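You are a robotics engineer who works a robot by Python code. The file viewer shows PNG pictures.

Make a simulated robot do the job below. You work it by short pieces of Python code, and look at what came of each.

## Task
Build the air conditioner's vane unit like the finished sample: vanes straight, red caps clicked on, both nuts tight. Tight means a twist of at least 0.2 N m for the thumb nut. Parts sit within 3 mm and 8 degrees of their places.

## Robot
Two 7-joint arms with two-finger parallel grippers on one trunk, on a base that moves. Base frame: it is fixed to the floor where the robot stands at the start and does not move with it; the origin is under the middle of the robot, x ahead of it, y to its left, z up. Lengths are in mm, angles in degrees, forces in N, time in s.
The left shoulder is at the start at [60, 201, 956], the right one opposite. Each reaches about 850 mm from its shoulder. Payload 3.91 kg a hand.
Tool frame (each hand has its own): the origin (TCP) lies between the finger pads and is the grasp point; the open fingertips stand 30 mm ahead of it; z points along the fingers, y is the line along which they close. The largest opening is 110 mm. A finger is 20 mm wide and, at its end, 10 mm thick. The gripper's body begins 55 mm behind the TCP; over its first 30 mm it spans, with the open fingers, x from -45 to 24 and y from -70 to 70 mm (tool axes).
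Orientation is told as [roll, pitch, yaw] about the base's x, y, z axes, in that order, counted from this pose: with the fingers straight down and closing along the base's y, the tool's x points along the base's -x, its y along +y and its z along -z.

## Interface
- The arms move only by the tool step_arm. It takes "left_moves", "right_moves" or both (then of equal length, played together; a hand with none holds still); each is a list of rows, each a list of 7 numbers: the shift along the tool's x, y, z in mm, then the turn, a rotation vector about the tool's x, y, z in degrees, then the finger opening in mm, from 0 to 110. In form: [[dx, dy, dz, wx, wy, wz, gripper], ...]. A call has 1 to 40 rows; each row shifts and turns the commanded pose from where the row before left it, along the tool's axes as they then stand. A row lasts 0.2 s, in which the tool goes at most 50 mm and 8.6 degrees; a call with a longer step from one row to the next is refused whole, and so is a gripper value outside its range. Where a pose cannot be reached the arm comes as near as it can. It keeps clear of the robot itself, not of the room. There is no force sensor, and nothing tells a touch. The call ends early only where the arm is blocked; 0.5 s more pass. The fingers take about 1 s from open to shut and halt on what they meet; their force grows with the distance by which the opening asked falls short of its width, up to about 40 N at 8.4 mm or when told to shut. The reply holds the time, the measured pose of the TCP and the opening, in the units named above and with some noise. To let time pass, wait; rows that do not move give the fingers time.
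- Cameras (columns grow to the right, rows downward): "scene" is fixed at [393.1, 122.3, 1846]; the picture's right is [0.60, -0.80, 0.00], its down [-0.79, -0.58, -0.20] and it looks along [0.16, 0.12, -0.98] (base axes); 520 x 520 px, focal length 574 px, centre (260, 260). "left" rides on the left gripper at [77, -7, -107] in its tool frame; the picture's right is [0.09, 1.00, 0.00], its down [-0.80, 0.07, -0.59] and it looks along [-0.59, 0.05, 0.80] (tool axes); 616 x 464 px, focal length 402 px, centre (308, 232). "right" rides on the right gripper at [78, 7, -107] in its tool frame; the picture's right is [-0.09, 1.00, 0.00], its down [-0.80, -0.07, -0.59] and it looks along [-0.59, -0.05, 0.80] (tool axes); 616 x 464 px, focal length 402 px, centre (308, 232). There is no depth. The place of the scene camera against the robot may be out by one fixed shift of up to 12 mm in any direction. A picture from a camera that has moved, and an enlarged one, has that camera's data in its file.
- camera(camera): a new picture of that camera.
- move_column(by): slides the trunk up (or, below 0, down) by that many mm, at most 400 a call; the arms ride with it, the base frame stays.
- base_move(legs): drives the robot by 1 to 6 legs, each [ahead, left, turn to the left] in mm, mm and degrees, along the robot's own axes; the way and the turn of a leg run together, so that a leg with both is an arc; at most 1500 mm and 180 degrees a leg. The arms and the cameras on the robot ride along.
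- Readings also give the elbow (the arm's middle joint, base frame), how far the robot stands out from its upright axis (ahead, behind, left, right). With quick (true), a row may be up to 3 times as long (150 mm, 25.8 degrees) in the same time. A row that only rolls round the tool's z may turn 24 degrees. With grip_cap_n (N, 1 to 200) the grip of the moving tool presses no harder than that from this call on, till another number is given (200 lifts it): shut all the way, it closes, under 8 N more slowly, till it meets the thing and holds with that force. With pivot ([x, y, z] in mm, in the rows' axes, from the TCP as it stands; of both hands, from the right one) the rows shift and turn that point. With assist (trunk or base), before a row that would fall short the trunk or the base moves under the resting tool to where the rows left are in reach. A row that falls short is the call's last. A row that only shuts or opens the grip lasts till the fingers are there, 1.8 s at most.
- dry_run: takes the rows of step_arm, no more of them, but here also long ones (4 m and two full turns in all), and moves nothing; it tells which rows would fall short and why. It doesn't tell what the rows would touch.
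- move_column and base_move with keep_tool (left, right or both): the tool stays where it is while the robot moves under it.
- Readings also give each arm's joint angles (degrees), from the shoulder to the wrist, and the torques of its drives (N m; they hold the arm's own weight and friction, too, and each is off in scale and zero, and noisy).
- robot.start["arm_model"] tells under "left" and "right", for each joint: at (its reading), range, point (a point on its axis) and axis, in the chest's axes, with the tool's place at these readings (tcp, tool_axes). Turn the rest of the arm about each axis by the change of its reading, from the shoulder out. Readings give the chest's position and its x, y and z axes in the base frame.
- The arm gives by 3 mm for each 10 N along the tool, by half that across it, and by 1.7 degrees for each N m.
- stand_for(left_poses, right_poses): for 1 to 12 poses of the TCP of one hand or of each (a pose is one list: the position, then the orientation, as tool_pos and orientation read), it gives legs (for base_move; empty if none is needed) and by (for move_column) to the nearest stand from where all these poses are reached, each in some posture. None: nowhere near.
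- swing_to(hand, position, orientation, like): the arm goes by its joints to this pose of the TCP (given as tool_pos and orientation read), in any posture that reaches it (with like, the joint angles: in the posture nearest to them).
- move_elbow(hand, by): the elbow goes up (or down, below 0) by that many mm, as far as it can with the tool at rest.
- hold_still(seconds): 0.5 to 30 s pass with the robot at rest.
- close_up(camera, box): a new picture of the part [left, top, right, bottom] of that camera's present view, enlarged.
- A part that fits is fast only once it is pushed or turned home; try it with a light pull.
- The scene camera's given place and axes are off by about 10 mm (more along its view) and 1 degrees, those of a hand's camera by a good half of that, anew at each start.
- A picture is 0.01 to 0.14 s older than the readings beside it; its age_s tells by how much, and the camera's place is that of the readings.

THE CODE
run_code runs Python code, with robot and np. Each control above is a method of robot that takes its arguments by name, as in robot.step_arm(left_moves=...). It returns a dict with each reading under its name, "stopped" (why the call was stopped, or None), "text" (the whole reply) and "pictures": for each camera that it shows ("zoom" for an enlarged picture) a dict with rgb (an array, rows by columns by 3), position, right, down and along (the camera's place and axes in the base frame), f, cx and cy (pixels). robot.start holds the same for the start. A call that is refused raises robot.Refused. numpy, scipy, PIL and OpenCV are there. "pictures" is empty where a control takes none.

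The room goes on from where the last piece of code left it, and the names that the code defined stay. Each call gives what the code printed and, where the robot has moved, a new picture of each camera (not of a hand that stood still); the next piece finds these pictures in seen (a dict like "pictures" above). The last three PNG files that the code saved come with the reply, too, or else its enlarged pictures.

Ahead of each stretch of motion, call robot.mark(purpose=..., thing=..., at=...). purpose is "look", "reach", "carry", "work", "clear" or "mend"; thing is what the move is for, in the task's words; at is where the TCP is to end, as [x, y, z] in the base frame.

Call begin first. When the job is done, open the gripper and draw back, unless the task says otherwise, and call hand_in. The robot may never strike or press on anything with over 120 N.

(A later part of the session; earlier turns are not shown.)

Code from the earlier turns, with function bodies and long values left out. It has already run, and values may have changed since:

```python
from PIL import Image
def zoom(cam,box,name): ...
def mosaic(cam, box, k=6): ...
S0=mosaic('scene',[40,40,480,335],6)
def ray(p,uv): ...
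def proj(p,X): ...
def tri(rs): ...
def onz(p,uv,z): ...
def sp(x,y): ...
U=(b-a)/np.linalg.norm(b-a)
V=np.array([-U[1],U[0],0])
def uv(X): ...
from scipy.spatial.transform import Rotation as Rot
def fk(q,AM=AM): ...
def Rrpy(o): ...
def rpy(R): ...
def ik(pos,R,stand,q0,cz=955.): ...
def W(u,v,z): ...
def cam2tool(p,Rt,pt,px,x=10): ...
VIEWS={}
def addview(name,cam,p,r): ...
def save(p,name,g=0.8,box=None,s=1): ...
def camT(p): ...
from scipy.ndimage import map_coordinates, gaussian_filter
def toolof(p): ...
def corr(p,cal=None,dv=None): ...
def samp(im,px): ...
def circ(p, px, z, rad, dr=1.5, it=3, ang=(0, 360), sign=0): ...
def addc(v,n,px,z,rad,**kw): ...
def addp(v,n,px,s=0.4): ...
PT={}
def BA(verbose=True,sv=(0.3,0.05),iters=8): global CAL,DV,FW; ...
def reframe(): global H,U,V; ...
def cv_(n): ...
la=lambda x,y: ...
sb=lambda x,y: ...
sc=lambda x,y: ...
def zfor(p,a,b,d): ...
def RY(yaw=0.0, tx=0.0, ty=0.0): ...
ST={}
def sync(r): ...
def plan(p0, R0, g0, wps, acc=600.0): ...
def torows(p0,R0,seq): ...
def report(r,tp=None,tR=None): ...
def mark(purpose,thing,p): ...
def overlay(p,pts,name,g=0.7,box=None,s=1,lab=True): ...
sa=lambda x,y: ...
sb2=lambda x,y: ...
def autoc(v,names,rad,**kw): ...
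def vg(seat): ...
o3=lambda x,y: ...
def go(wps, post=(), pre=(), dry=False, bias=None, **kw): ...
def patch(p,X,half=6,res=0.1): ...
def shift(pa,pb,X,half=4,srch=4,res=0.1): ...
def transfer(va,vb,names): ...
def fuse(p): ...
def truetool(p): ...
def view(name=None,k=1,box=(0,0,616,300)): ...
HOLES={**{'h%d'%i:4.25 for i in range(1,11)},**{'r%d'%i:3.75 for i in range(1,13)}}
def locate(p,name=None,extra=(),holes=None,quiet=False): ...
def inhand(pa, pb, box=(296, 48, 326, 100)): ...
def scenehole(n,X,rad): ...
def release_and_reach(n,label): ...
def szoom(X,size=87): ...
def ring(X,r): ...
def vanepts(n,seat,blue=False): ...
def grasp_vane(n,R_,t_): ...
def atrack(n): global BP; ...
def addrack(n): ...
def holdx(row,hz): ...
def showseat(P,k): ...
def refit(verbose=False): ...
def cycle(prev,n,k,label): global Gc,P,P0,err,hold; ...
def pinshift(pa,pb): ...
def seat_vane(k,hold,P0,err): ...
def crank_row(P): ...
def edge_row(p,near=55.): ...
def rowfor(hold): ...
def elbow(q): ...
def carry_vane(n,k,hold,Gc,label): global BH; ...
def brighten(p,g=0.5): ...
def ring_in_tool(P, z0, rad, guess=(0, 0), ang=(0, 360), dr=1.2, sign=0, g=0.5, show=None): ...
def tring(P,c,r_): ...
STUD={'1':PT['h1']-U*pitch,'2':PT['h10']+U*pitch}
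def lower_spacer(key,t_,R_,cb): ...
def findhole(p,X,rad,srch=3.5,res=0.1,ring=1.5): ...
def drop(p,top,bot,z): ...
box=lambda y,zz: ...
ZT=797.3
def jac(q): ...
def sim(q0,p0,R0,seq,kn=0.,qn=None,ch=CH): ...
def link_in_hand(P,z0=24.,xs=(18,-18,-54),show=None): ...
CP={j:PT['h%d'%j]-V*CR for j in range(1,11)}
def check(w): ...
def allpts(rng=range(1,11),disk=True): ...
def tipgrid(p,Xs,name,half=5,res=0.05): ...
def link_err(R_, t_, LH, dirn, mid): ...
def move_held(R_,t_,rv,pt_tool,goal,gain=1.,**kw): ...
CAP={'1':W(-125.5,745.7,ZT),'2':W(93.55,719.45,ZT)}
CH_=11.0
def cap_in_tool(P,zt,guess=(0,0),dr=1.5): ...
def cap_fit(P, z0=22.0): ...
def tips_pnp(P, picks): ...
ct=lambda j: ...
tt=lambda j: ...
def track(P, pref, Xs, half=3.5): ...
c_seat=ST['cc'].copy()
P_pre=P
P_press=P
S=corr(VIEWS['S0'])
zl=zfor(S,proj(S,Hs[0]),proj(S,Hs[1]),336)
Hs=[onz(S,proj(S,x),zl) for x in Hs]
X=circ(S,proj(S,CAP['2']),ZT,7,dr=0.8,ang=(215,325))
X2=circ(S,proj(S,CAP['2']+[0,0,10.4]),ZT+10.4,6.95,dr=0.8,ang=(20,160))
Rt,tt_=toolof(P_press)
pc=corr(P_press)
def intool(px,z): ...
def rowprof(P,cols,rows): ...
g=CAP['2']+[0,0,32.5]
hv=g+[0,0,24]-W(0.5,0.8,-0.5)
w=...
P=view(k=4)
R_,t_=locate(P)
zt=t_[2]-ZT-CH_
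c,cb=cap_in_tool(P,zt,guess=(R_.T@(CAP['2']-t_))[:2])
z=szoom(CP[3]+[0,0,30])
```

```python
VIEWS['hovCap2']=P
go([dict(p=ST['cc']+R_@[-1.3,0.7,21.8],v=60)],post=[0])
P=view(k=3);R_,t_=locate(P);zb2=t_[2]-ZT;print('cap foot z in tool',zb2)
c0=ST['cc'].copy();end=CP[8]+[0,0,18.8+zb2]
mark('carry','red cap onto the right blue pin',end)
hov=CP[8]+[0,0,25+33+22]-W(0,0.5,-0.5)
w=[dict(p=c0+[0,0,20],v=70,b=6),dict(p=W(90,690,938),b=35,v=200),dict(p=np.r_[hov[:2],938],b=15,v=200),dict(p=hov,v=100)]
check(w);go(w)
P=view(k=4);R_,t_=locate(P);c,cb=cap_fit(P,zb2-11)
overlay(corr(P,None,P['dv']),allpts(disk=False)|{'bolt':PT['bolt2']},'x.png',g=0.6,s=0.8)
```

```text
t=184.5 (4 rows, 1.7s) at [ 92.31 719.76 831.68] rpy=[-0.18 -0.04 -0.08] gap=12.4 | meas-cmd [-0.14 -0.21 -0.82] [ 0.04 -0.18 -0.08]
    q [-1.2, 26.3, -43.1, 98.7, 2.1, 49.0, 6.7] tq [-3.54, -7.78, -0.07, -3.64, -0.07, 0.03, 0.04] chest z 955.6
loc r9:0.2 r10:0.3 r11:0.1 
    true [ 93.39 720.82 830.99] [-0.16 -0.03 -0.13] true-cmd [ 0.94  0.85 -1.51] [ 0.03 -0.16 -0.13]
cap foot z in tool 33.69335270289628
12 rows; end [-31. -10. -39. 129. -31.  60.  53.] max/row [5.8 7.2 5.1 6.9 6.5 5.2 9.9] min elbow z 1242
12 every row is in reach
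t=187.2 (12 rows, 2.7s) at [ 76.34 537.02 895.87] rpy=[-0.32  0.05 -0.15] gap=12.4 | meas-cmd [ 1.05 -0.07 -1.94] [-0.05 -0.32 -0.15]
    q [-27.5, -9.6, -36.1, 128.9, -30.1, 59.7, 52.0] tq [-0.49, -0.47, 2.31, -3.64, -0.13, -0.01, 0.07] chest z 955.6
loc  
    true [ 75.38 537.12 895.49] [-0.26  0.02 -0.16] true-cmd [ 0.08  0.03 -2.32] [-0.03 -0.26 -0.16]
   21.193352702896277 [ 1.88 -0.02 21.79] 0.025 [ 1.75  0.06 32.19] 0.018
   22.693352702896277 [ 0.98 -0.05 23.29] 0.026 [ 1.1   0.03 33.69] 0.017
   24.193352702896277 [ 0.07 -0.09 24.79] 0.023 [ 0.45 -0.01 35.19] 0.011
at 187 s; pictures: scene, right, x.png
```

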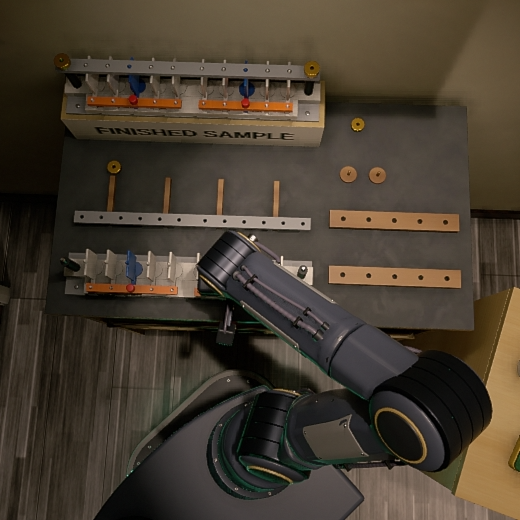

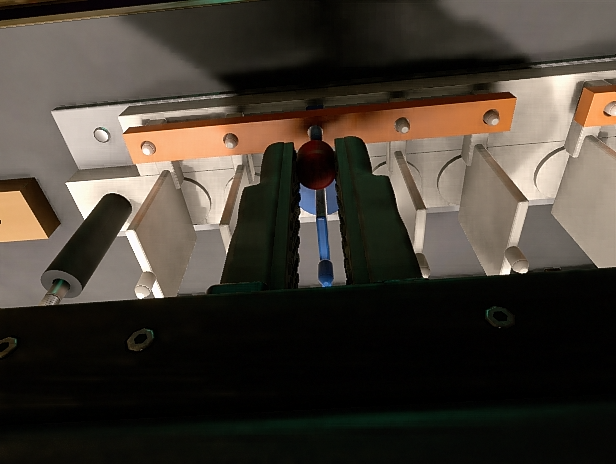

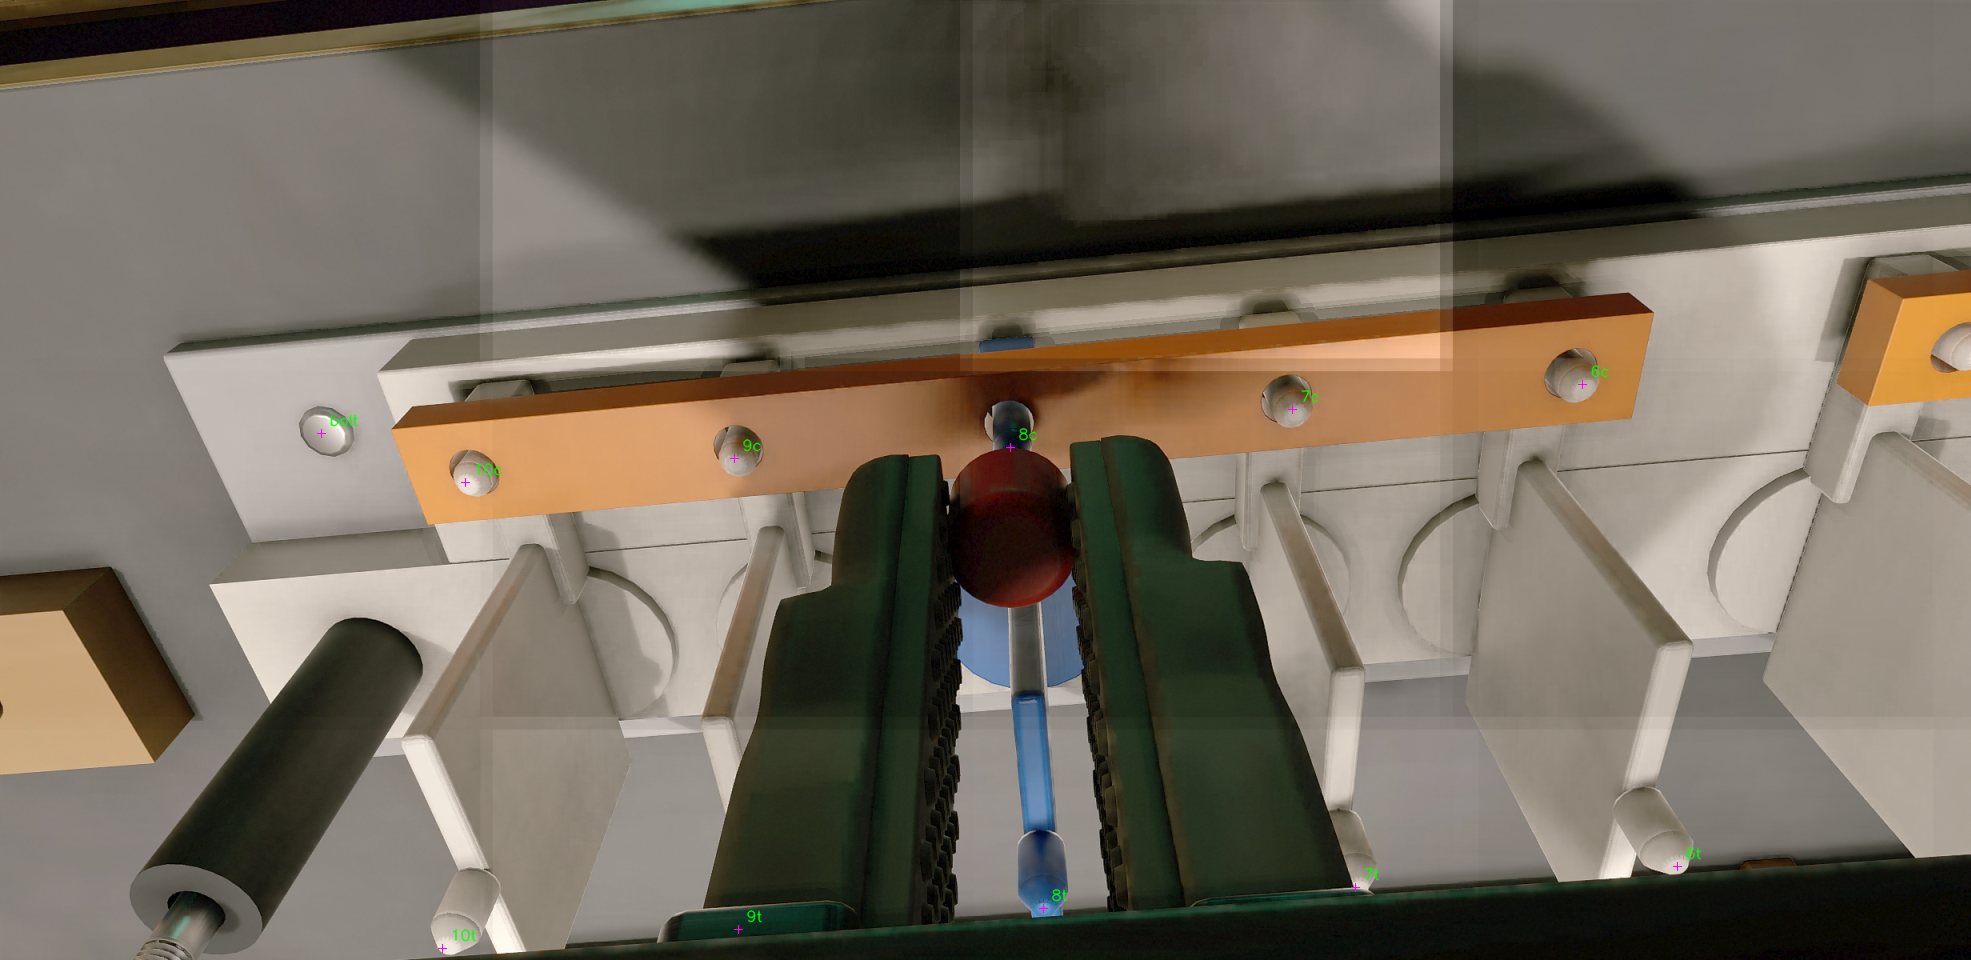

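```python
pk={'6c':(ct(6),(1582,387)),'7c':(ct(7),(1292,413)),'9c':(ct(9),(735,461)),'10c':(ct(10),(467,483)),'8t':(tt(8),(1044,908)),'6t':(tt(6),(1678,866)),'10t':(tt(10),(449,947)),'bolt':(PT['bolt2'],(326,432))}
R_,t_=tips_pnp(P,{n:(X,(np.array(q)+.5)/0.8) for n,(X,q) in pk.items()})
pref=corr(P,None,P['dv'])
A=tipgrid(brighten(pref,0.7),[ct(j) for j in range(6,11)]+[tt(8),ct(8)-[0,0,6.7]],'',half=6,res=0.04);Image.fromarray(A).save('x.png')
CB=np.array([1.2,0.0,33.5]);print('cap foot - pin tip',uv(t_+R_@CB-ct(8)))
```

```text
loc _6c:0.8 _7c:1.7 _9c:2.1 _10c:1.9 _8t:0.4 _6t:1.9 _10t:2.4 _bolt:1.5 
    true [ 75.55 536.65 895.93] [-0.3   0.02 -0.14] true-cmd [ 0.26 -0.44 -1.88] [-0.02 -0.3  -0.14]
cap foot - pin tip [ 0.43 -2.15 20.12]
at 187 s; pictures: none, as the robot has not moved
```

View /workdir/runs/start0/x.png

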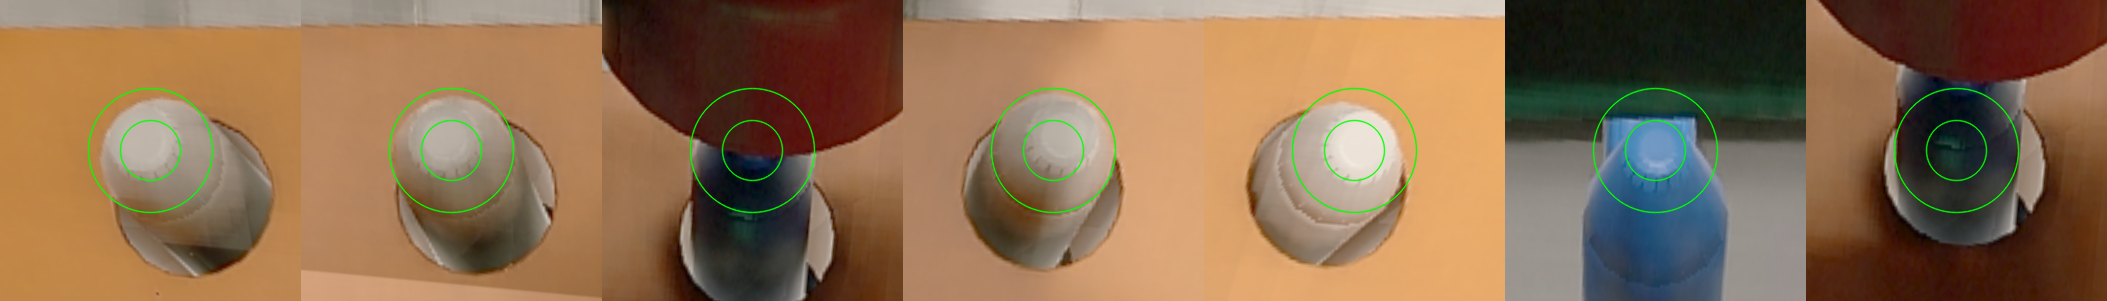

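```python
PIN=ct(8)+W(0.05,0.1,0)
err=t_+R_@CB-PIN;c=ST['cc']-err*[0.85,0.85,1]+[0,0,2.5]
go([dict(p=c+[0,0,11],v=50,b=3),dict(p=c,v=50)])
LM=[ct(6),ct(7),ct(9),ct(10),PT['bolt2']]
P=view(k=4);R_,t_=track(P,pref,LM);err=t_+R_@CB-PIN;print('cap foot - pin tip',uv(err))
assert np.linalg.norm(err[:2])<1.6 and err[2]>0.8
pref=corr(P,None,P['dv']);c=ST['cc']-err*[0.55,0.55,0]
go([dict(p=c+[0,0,-0.8],v=10,b=0.5),dict(p=c+[0,0,-err[2]-6.7],v=14)])
P=view(k=4);R_,t_=track(P,pref,LM);print('cap foot - link top',uv(t_+R_@CB-PIN+[0,0,6.7]));cap_fit(P,22.5)
save(P,'x.png',g=0.55,box=(800,350,1700,950),s=1.2)
```

```text
t=188.3 (3 rows, 1.1s) at [ 75.27 539.01 879.16] rpy=[-0.22 -0.1  -0.14] gap=12.4 | meas-cmd [ 0.3   0.   -1.03] [ 0.1  -0.22 -0.14]
    q [-26.5, -6.5, -38.1, 130.1, -29.6, 54.7, 50.5] tq [-0.4, -0.07, 1.75, -3.3, -0.02, -0.08, -0.01] chest z 955.6
loc _t0:0.1 _t1:0.1 _t2:0.2 _t3:0.3 _t4:0.3 
    true [ 74.83 538.83 879.28] [-0.15 -0.09 -0.15] true-cmd [-0.14 -0.17 -0.9 ] [ 0.09 -0.15 -0.15]
cap foot - pin tip [-0.43 -0.    3.47]
t=189.4 (4 rows, 1.1s) at [ 75.5  540.19 869.9 ] rpy=[-0.18 -0.05 -0.17] gap=12.4 | meas-cmd [ 0.29  1.19 -0.12] [ 0.05 -0.18 -0.17]
    q [-25.8, -4.9, -39.0, 131.0, -29.4, 51.9, 49.7] tq [-0.4, -0.36, 1.54, -3.53, -0.03, -0.07, 0.0] chest z 955.6
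loc _t0:0.2 _t1:0.2 _t2:0.3 _t3:0.2 _t4:0.2 
    true [ 75.38 538.87 869.4 ] [-0.17 -0.05 -0.14] true-cmd [ 0.17 -0.13 -0.62] [ 0.05 -0.17 -0.14]
cap foot - link top [0.13 0.02 0.29]
   21.0 [-0.01 -2.37 21.6 ] 0.165 [ 0.57 -2.53 32.  ] 0.199
   22.5 [ 1.11  0.08 23.1 ] 0.046 [ 1.19  0.04 33.5 ] 0.041
   24.0 [ 0.24 -0.03 24.6 ] 0.056 [ 0.53 -0.   35.  ] 0.039
at 189 s; pictures: scene, right, x.png
```

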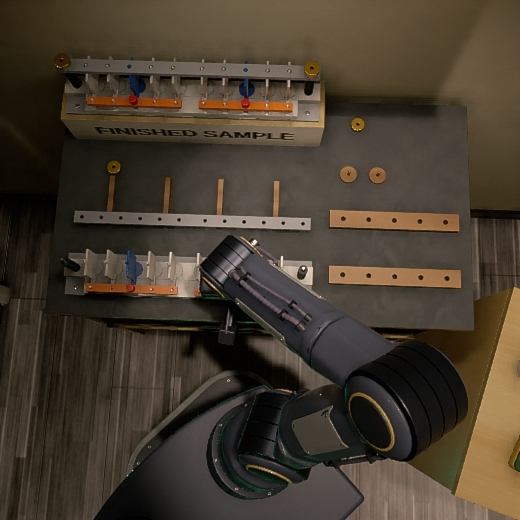

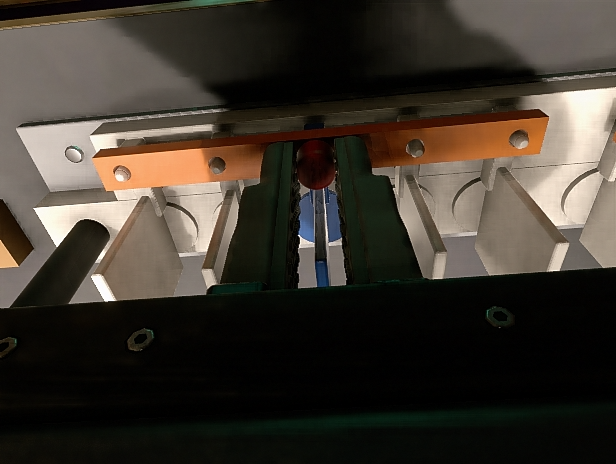

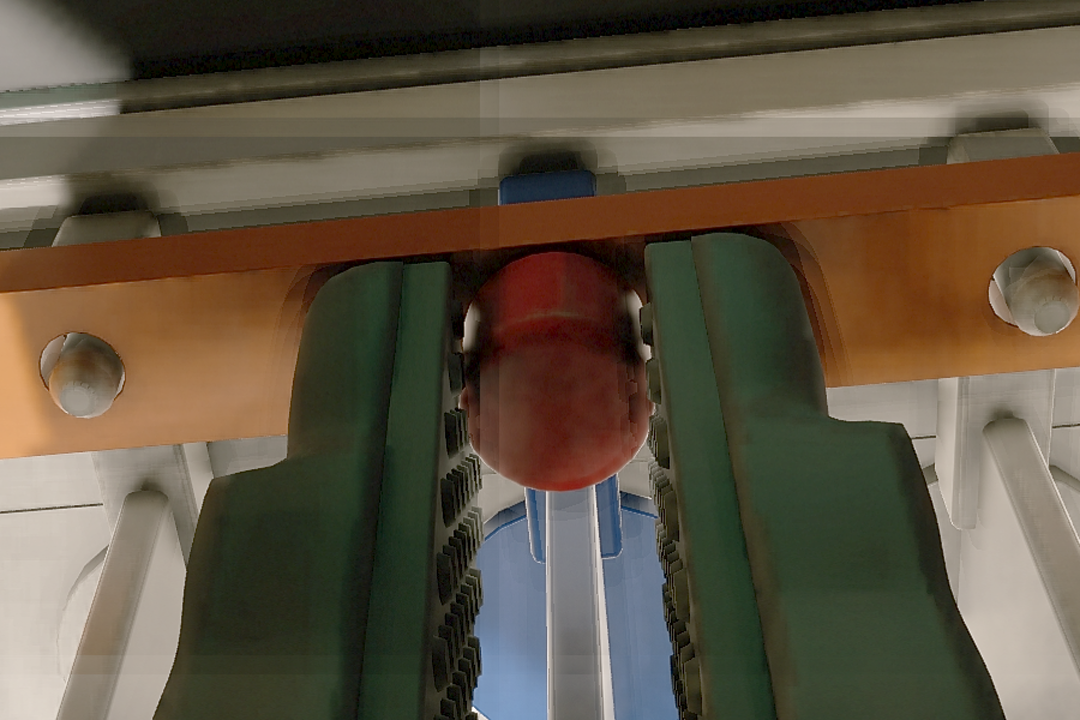

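```python
pref=corr(P,None,P['dv']);c_seat=ST['cc'].copy();P_pre=P
mark('work','press the red cap home',ST['p']-[0,0,1])
go([dict(p=c_seat+[0,0,-10.5],v=16)])
P_press=view(k=4);R_,t_=track(P_press,pref,LM);print('cap foot - link top',uv(t_+R_@CB-PIN+[0,0,6.7]))
mark('work','light pull on the red cap',ST['p']+[0,0,2])
go([dict(p=c_seat+[0,0,2.4],v=18)])
P=view(k=4);R_,t_=track(P,pref,[PT['bolt2'],W(164.96,528.96,817.3),W(204.35,559.67,817.3)]);print('cap foot - link top',uv(t_+R_@CB-PIN+[0,0,6.7]))
save(np.vstack([P_press['rgb'][350:950,300:2300],P['rgb'][350:950,300:2300]]),'x.png',g=0.55)
```

```text
t=190.4 (4 rows, 1.0s) at [ 75.1  540.06 868.95] rpy=[-0.15 -0.25 -0.16] gap=12.4 | meas-cmd [-0.11  1.05  9.44] [ 0.25 -0.15 -0.16]
    q [-25.6, -4.3, -39.2, 131.0, -29.2, 51.3, 49.4] tq [1.53, 2.54, -0.58, 0.98, -0.03, -0.93, -0.03] chest z 956.5
loc _t0:0.1 _t1:0.2 _t2:0.2 _t3:0.1 _t4:0.1 
    true [ 75.2  538.88 868.7 ] [-0.18 -0.16 -0.16] true-cmd [-0.01 -0.12  9.18] [ 0.16 -0.18 -0.16]
cap foot - link top [-0.04  0.09 -0.42]
t=191.6 (4 rows, 1.2s) at [ 75.49 539.36 872.66] rpy=[-0.12 -0.03 -0.03] gap=12.4 | meas-cmd [0.28 0.35 0.24] [ 0.03 -0.12 -0.03]
    q [-25.7, -5.5, -38.5, 130.8, -29.5, 52.8, 49.9] tq [-0.94, -0.67, 1.83, -3.46, -0.1, 0.13, 0.04] chest z 956.0
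loc _t0:0.2 _t1:0.1 _t2:0.0 
    true [ 75.45 538.67 872.32] [-0.17  0.03 -0.15] true-cmd [ 0.24 -0.34 -0.09] [-0.03 -0.17 -0.15]
cap foot - link top [ 0.2  -0.23  3.22]
at 192 s; pictures: scene, x.png
```

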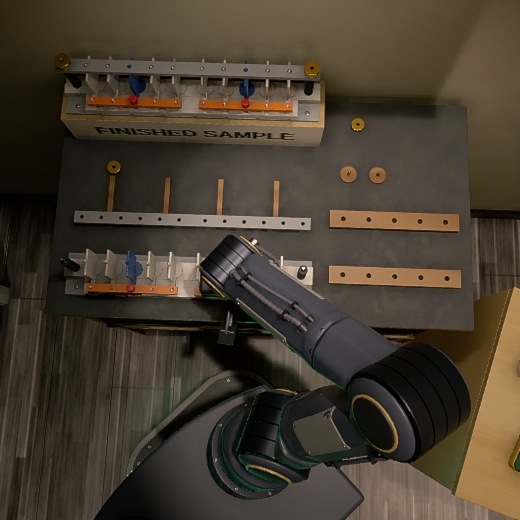

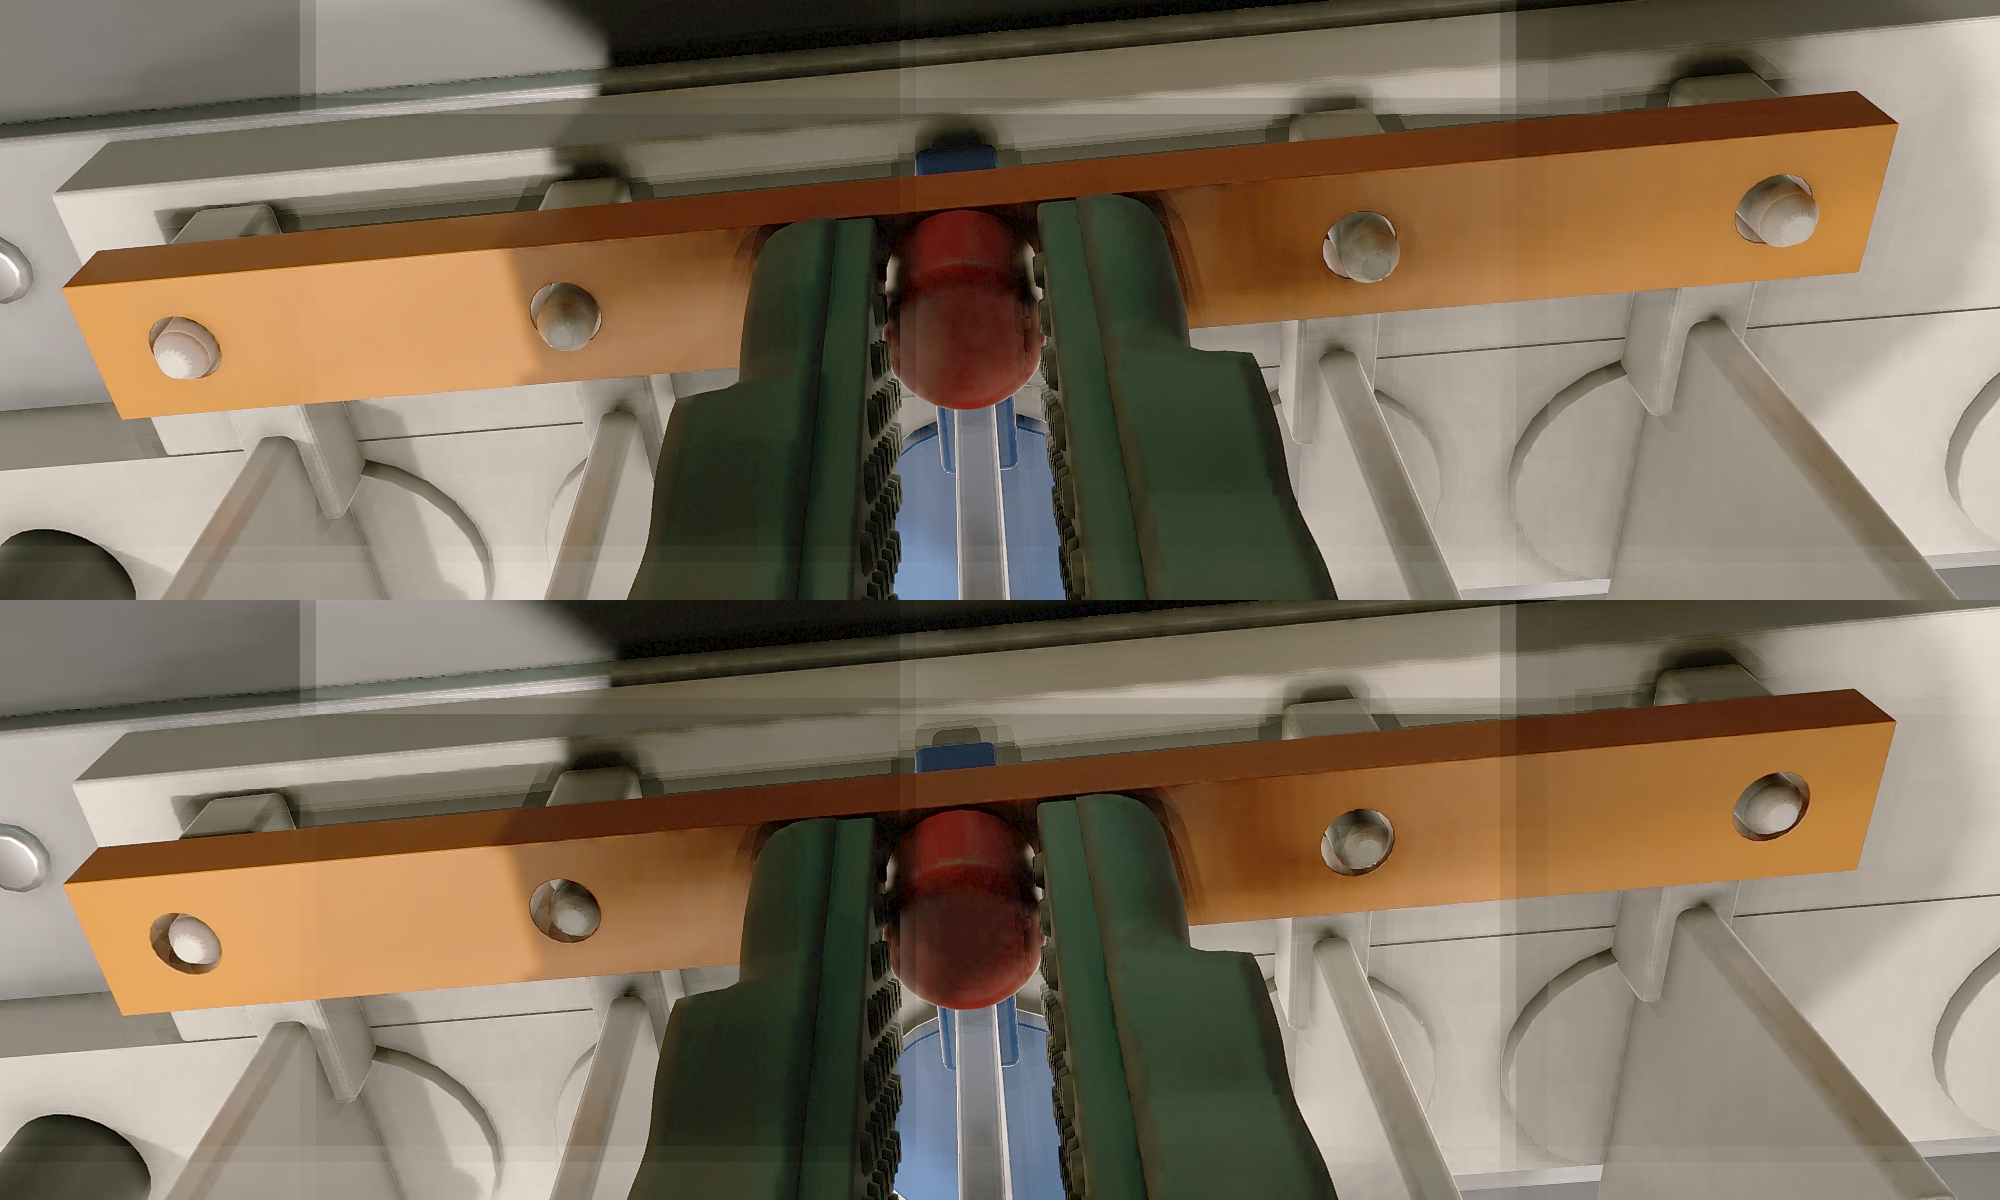

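```python
mark('work','set the vane back on its seat',ST['p']-[0,0,3]);go([dict(p=c_seat+[0,0,-1.3],v=15)])
mark('clear','red cap',ST['p']+[0,0,70]);go([],post=[26])
d=PT['r12']-PT['r1'];yr=np.degrees(np.arctan2(d@V,d@U));RC=(PT['r6']+PT['r7'])/2;print(yr,uv(RC),np.linalg.norm(d))
g=RC+[0,0,15];c=ST['cc'].copy();mark('reach','top rail',g)
hv=g+[0,0,30]-W(0.5,0.8,-0.8)
w=[dict(p=c+[0,0,35],v=120),dict(p=c+[0,0,74],b=14,v=180),dict(p=W(15,640,940),R=RY(70),g=40,b=25),dict(p=np.r_[hv[:2],905],R=RY(90.2+yr),b=20),dict(p=hv,v=120)]
check(w);go(w)
P=view(k=4);R_,t_=locate(P,'hovRail');print([R_.T@(PT['r%d'%i]-t_) for i in (1,6,7,12)])
overlay(corr(P,None,P['dv']),PT,'x.png',g=0.7,s=0.7)
SV=mosaic('scene',[55,235,325,305],6);SV['cam']='scene';SVc=corr(SV);overlay(SVc,allpts(disk=False),'y.png',lab=False,s=1.2)
```

```text
t=192.6 (2 rows, 1.0s) at [ 76.15 538.75 868.33] rpy=[-0.22 -0.   -0.2 ] gap=12.4 | meas-cmd [ 0.94 -0.26 -0.39] [ 0.   -0.22 -0.2 ]
    q [-25.5, -4.9, -38.8, 131.1, -29.4, 51.8, 49.7] tq [-0.73, -0.95, 1.69, -3.07, -0.1, 0.17, 0.04] chest z 956.1
t=193.4 (1 rows, 0.8s) at [ 75.81 538.55 867.75] rpy=[-0.26  0.06 -0.2 ] gap=26.6 | meas-cmd [ 0.6  -0.45 -0.97] [-0.06 -0.26 -0.2 ]
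    q [-25.6, -4.7, -38.8, 131.1, -29.3, 51.7, 49.7] tq [-0.93, -0.62, 1.86, -3.26, -0.06, 0.0, 0.02] chest z 956.1
0.17861958069238665 [-19.31 671.55 817.3 ] 407.8897375343212
20 rows; end [-15.  25. -36. 100.  -6.  53. -59.] max/row [2.8 3.7 2.8 3.  2.1 6.7 9.9] min elbow z 1251
20 every row is in reach
t=197.9 (20 rows, 4.5s) at [-19.98 670.47 861.33] rpy=[-0.14 -0.01 90.02] gap=39.7 | meas-cmd [-0.17 -0.28 -1.77] [ 0.14  0.01 -0.35]
    q [-15.7, 25.2, -37.1, 100.7, -5.4, 52.4, -60.2] tq [-4.19, -6.94, 0.71, -3.67, -0.04, -0.08, 0.06] chest z 956.1
loc r5:0.2 r6:0.3 r7:0.2 
    true [-18.28 672.17 860.91] [-0.14  0.04 90.02] true-cmd [ 1.53  1.41 -2.19] [ 0.14 -0.04 -0.36]
[array([-204.95,    1.28,   43.48]), array([-25.05,   0.79,  43.6 ]), array([22.94,  0.65, 43.62]), array([202.94,   0.16,  43.74])]
at 198 s; pictures: scene, right, x.png, y.png
```

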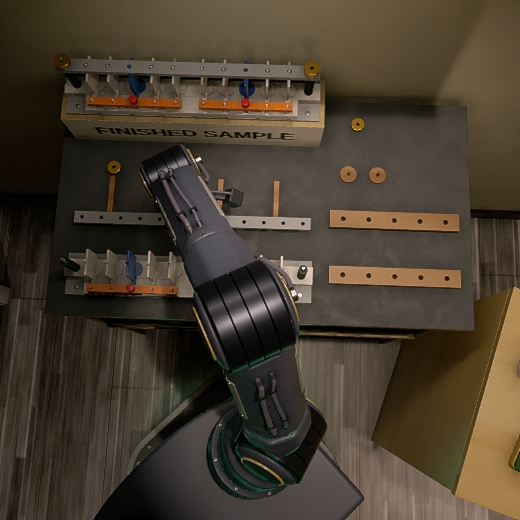

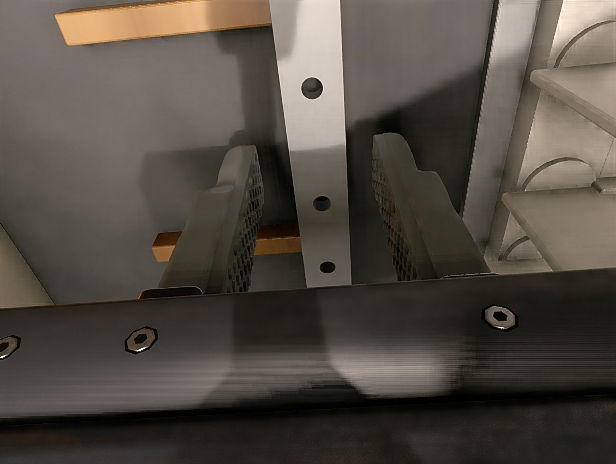

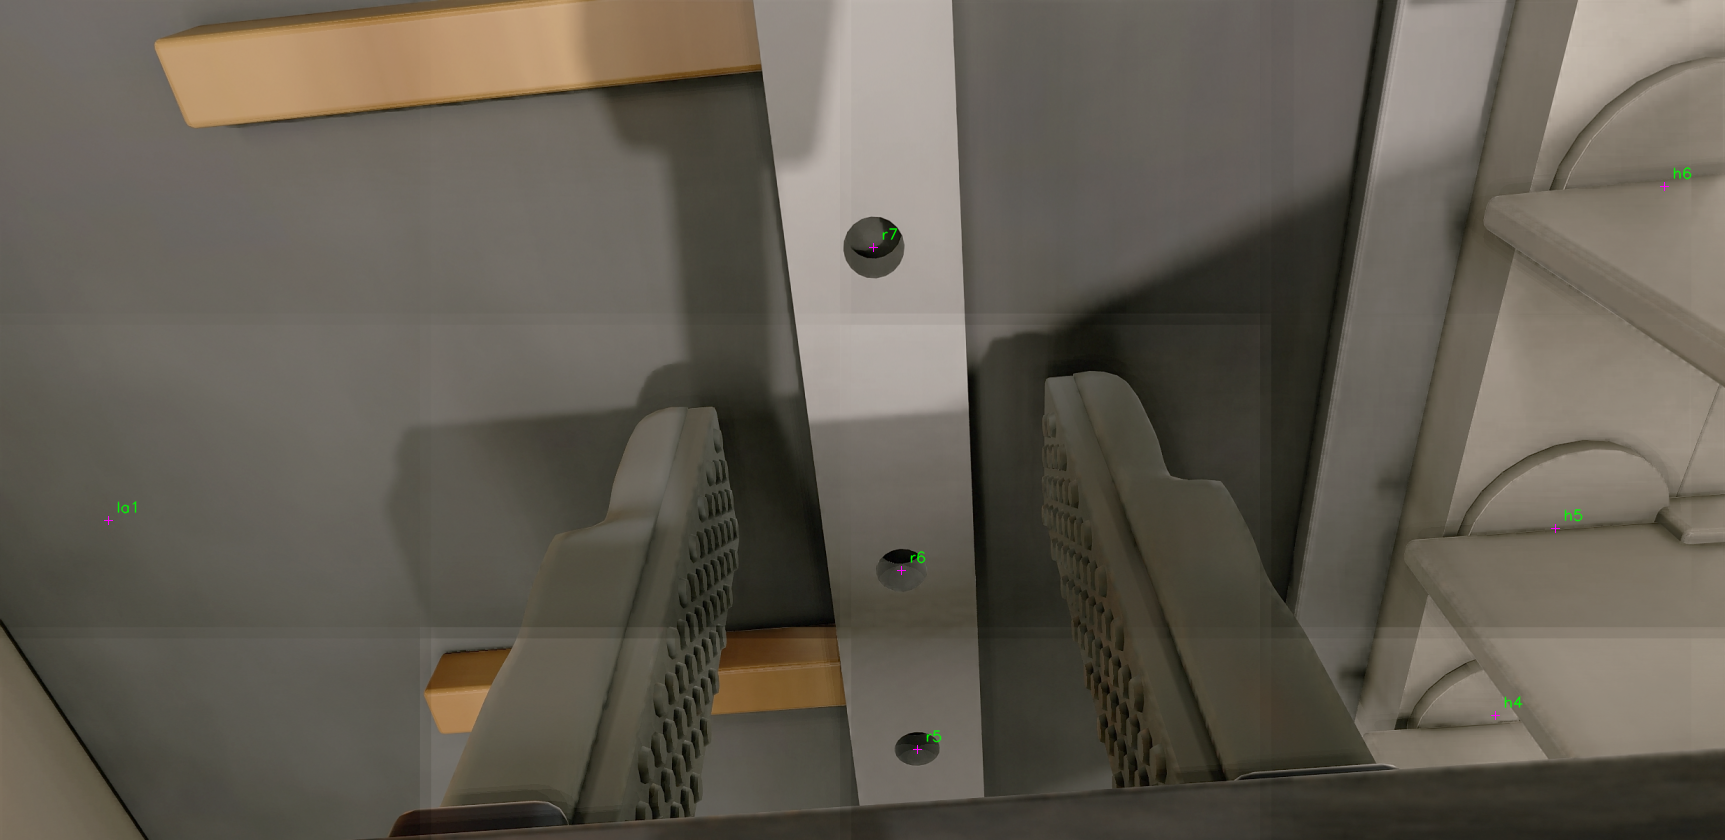

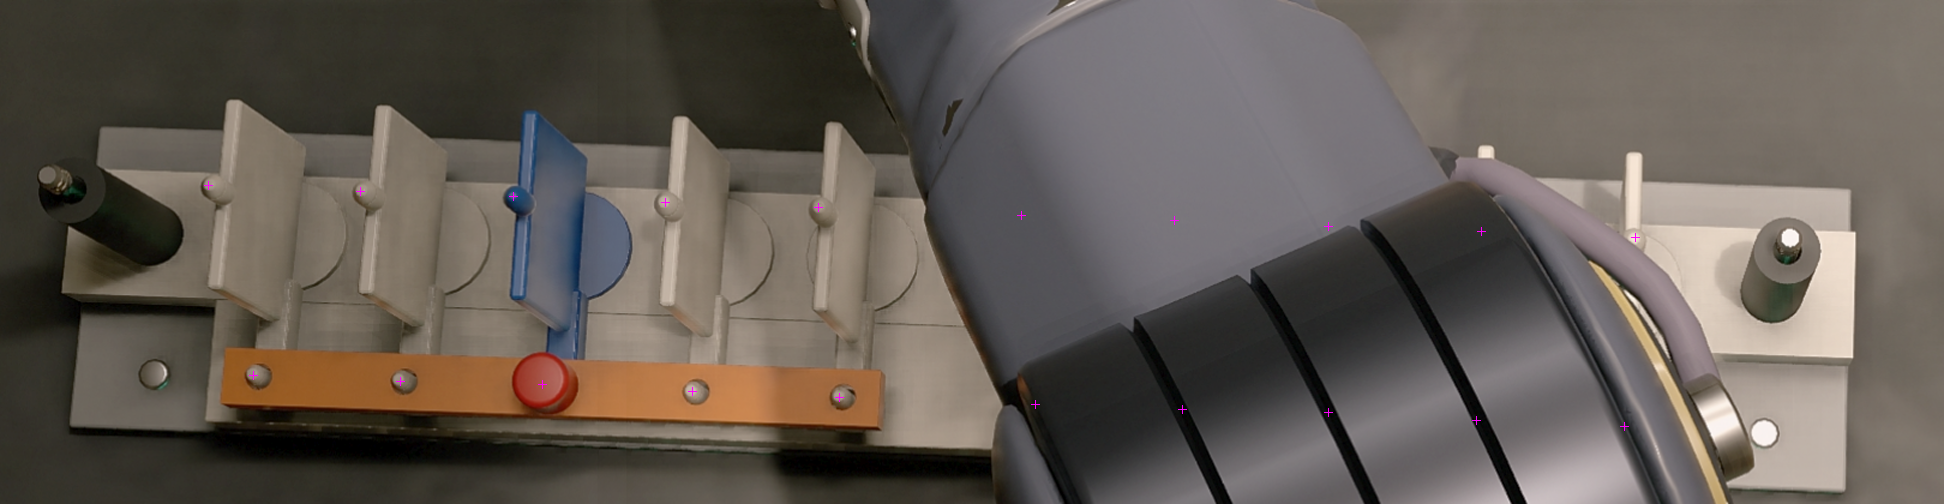

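```python
save(ST['pic'],'cur.png',0.6)
z=szoom(W(-20,620,850),size=260);save(z,'curs.png',0.7)
```

```text
at 198 s; pictures: cur.png, curs.png
```

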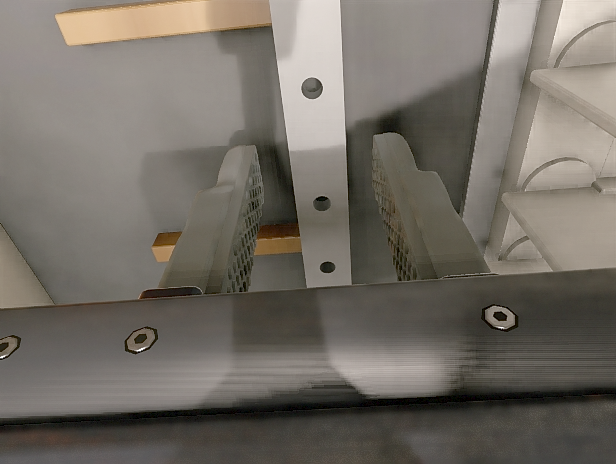

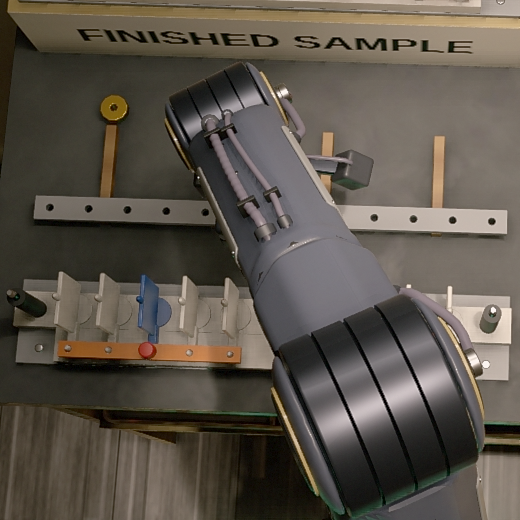

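```python
d=R_@np.array([-1.05,0.7,28.6]);print(uv(d))
mark('reach','top rail',ST['cc']+d)
r=go([dict(p=ST['cc']+d,v=70)],post=[0],grip_cap_n=200)
P=view(k=3,box=(150,20,500,320));save(P,'a.png',0.6)
```

```text
[ -1.03  -0.63 -28.6 ]
t=199.7 (4 rows, 1.8s) at [-21.34 670.86 834.41] rpy=[-0.06  0.07 89.96] gap=21.1 | meas-cmd [-0.5   0.73 -0.09] [ 0.06 -0.07 -0.42]
    q [-13.3, 28.1, -35.9, 102.1, -4.1, 48.0, -61.1] tq [-3.92, -7.65, 0.42, -3.55, -0.07, 0.06, 0.02] chest z 955.5
at 200 s; pictures: scene, right, a.png
```

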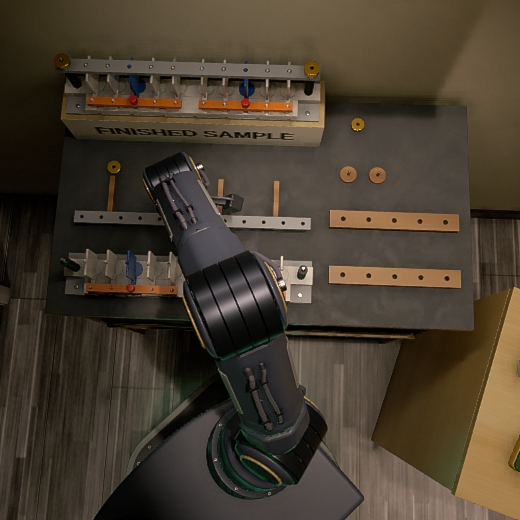

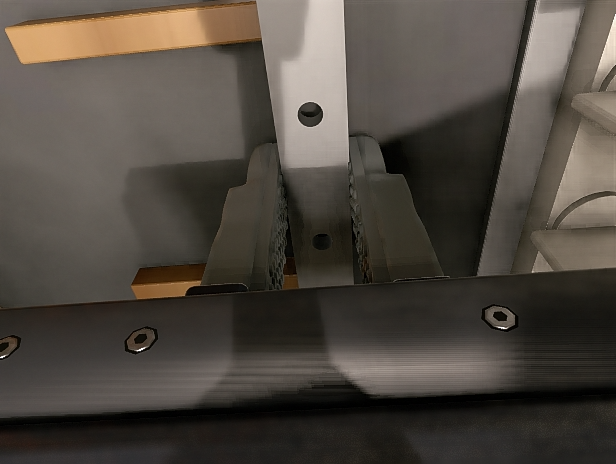

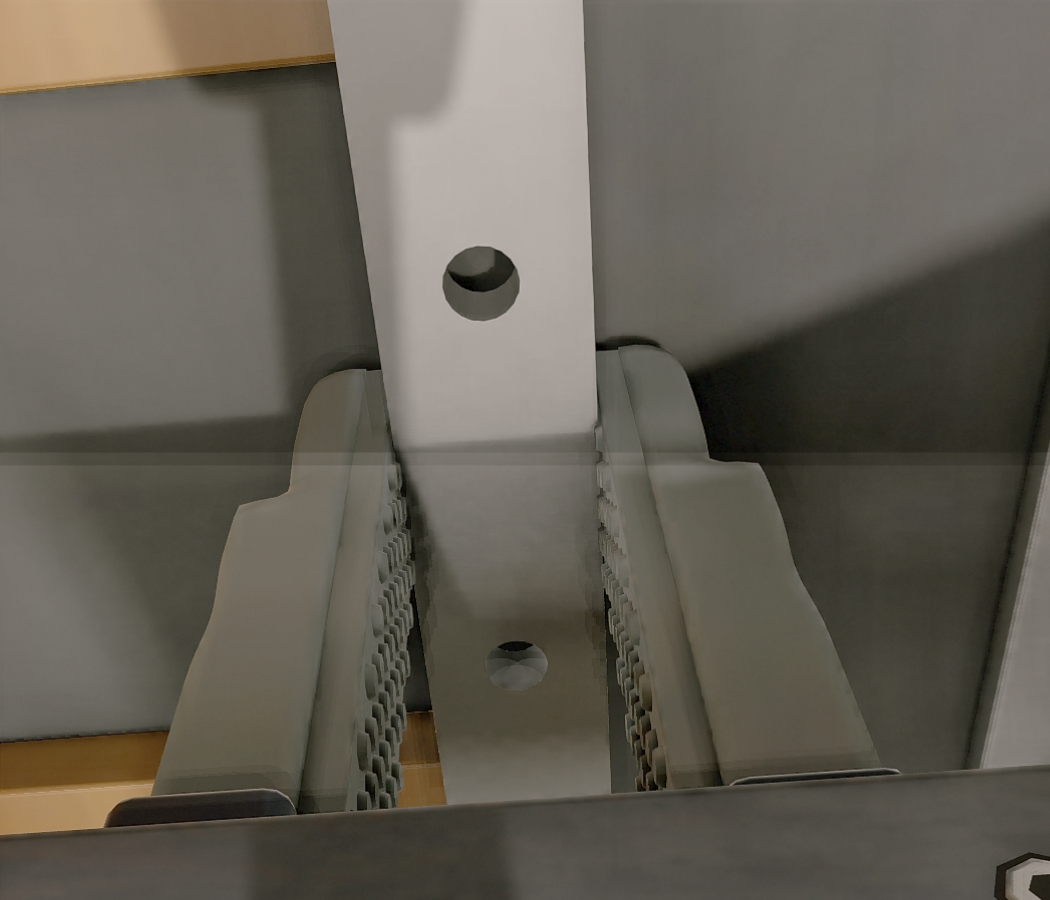

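```python
P=view(k=6,box=(270,80,370,270))
for z0 in (14,15,16):
    print(z0,[ring_in_tool(P,z0,3.75,guess=(gx,0),sign=1) for gx in (-24,24)])
print(HOLES); print({k:uv(PT[k]) for k in PT if k.startswith('r')})
zs=[szoom(PT[n]) for n in ('r1','r12')]
for z,n in zip(zs,('r1','r12')):
    q=findhole(z,PT[n],HOLES[n]);print(n,q,proj(z,PT[n]), uv(onz(z,q,PT[n][2])) if q is not None else None)
Image.fromarray(np.hstack([z['rgb'] for z in zs])).save('b.png')
```

```text
14 [(array([-23.09,   0.29,  14.  ]), np.float64(3.701269223710319), np.float64(0.16368590200886235)), (array([24.69, -0.02, 14.  ]), np.float64(3.6953634701236773), np.float64(0.007287544827375925))]
15 [(array([-23.9 ,   0.09,  15.  ]), np.float64(3.6815759010119202), np.float64(0.1432459161893287)), (array([24.32, -0.05, 15.  ]), np.float64(3.7283516595898374), np.float64(0.006188891312455702))]
16 [(array([-23.94,   0.06,  16.  ]), np.float64(3.9494976043924797), np.float64(0.16233030835139006)), (array([23.95, -0.07, 16.  ]), np.float64(3.763246972727799), np.float64(0.006678917631810055))]
{'r1': 3.75, 'r2': 3.75, 'r3': 3.75, 'r4': 3.75, 'r5': 3.75, 'r6': 3.75, 'r7': 3.75, 'r8': 3.75, 'r9': 3.75, 'r10': 3.75, 'r11': 3.75, 'r12': 3.75, 'kA1': np.float64(4.792272845381016), 'kB1': np.float64(4.792272845381016), 'kA2': np.float64(4.792272845381016), 'kB2': np.float64(4.792272845381016), 'kB3': np.float64(4.792272845381016), 'kB4': np.float64(4.792272845381016), 'kB5': np.float64(4.792272845381016), 'kA3': np.float64(4.792272845381016), 'kA4': np.float64(4.792272845381016), 'kA5': np.float64(4.792272845381016)}
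{'r1': array([-223.2 ,  670.92,  817.3 ]), 'r10': array([112.69, 671.98, 817.3 ]), 'r11': array([148.69, 672.07, 817.3 ]), 'r12': array([184.69, 672.19, 817.3 ]), 'r2': array([-187.23,  671.03,  817.3 ]), 'r3': array([-151.26,  671.13,  817.3 ]), 'r4': array([-115.3 ,  671.28,  817.3 ]), 'r5': array([-79.29, 671.39, 817.3 ]), 'r6': array([-43.3 , 671.48, 817.3 ]), 'r7': array([  4.69, 671.63, 817.3 ]), 'r8': array([ 40.67, 671.74, 817.3 ]), 'r9': array([ 76.67, 671.86, 817.3 ]), 'rackA': array([234.21, 596.53, 812.24]), 'rackB': array([234.64, 701.51, 812.24])}
r1 [262.53 259.97] [262.38 261.36] [-223.2   671.36  817.3 ]
r12 [262.4  260.38] [262.53 261.54] [184.64 672.56 817.3 ]
at 200 s; pictures: b.png
```

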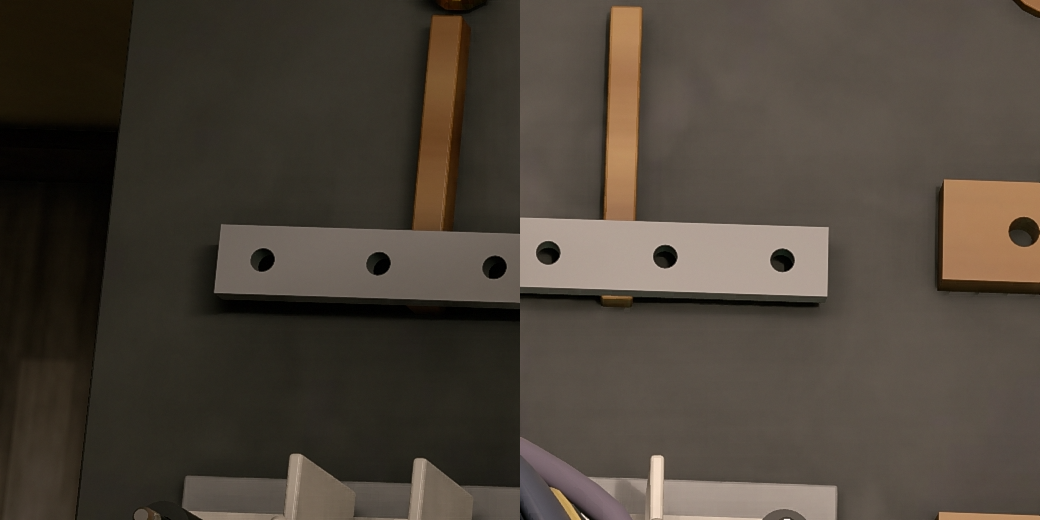

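```python
RH={k:HOLES.pop(k) for k in list(HOLES) if k.startswith('r')}
print({k:uv(v) for k,v in STUD.items()})
c0=W(-19.28,671.96,817.3);s1,s2=[uv(STUD[k]) for k in '12']
yaw_st=np.degrees(np.arctan2(s2[1]-s1[1],s2[0]-s1[0]));print(yaw_st)
goal=W((s1[0]+s2[0])/2,(s1[1]+s2[1])/2,891.7+5+8)
d=goal-c0;Rn=Rot.from_euler('z',yaw_st-0.169,degrees=True).as_matrix()@ST['cR']
p0=ST['cc'].copy();pe=p0+d
w=[dict(p=p0+[0,0,112],R=Rn,v=170,b=45),dict(p=pe+[0,0,112-d[2]],v=170,b=18),dict(p=pe,v=60)]
check(w)
print([uv(s[0]).round(0) for s in plan(ST['cc'],ST['cR'],0,w)])
```

```text
{'1': array([-224.62,  575.65,  817.31]), '2': array([183.27, 575.68, 817.32])}
0.002939970000861089
10 rows; end [-34.   8. -37. 113. -18.  61. -39.] max/row [4.7 4.  0.9 5.2 3.1 5.6 5.9] min elbow z 1249
10 every row is in reach
[array([-21., 670., 846.]), array([-21., 670., 877.]), array([-21., 670., 909.]), array([-21., 661., 933.]), array([-21., 640., 945.]), array([-22., 609., 946.]), array([-22., 584., 945.]), array([-22., 576., 939.]), array([-22., 574., 930.]), array([-22., 574., 922.])]
at 200 s; pictures: scene
```

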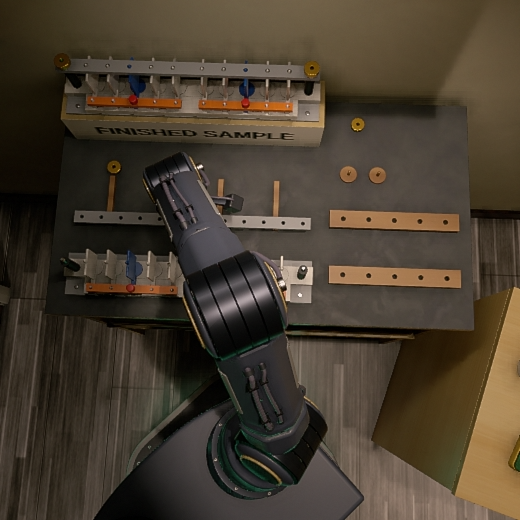

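```python
pe=pe+[0,0,4]
w=[dict(p=p0+[0,0,114],R=Rn,v=150,b=45),dict(p=np.r_[pe[:2],p0[2]+114],v=150,b=18),dict(p=pe,v=50)]
mark('carry','top rail',pe-[0,0,24])
r=go(w)
zt=891.7+9+8
zs=[szoom(W(u,575.67,zt-8)) for u in (-224.6,183.3)]
Image.fromarray(np.hstack([brighten(z,0.6)['rgb'] for z in zs]).astype(np.uint8)).save('b.png')
P=view(k=3,box=(150,0,500,300));save(P,'a.png',0.6)
```

```text
t=202.2 (11 rows, 2.5s) at [-21.61 574.67 924.71] rpy=[ 0.09  0.13 90.13] gap=21.1 | meas-cmd [ 0.63  0.84 -1.19] [-0.09 -0.13 -0.09]
    q [-31.8, 7.7, -34.5, 112.3, -18.0, 61.7, -39.1] tq [-2.36, -3.63, 1.57, -4.23, -0.11, -0.03, 0.03] chest z 955.5
at 202 s; pictures: scene, right, b.png, a.png
```

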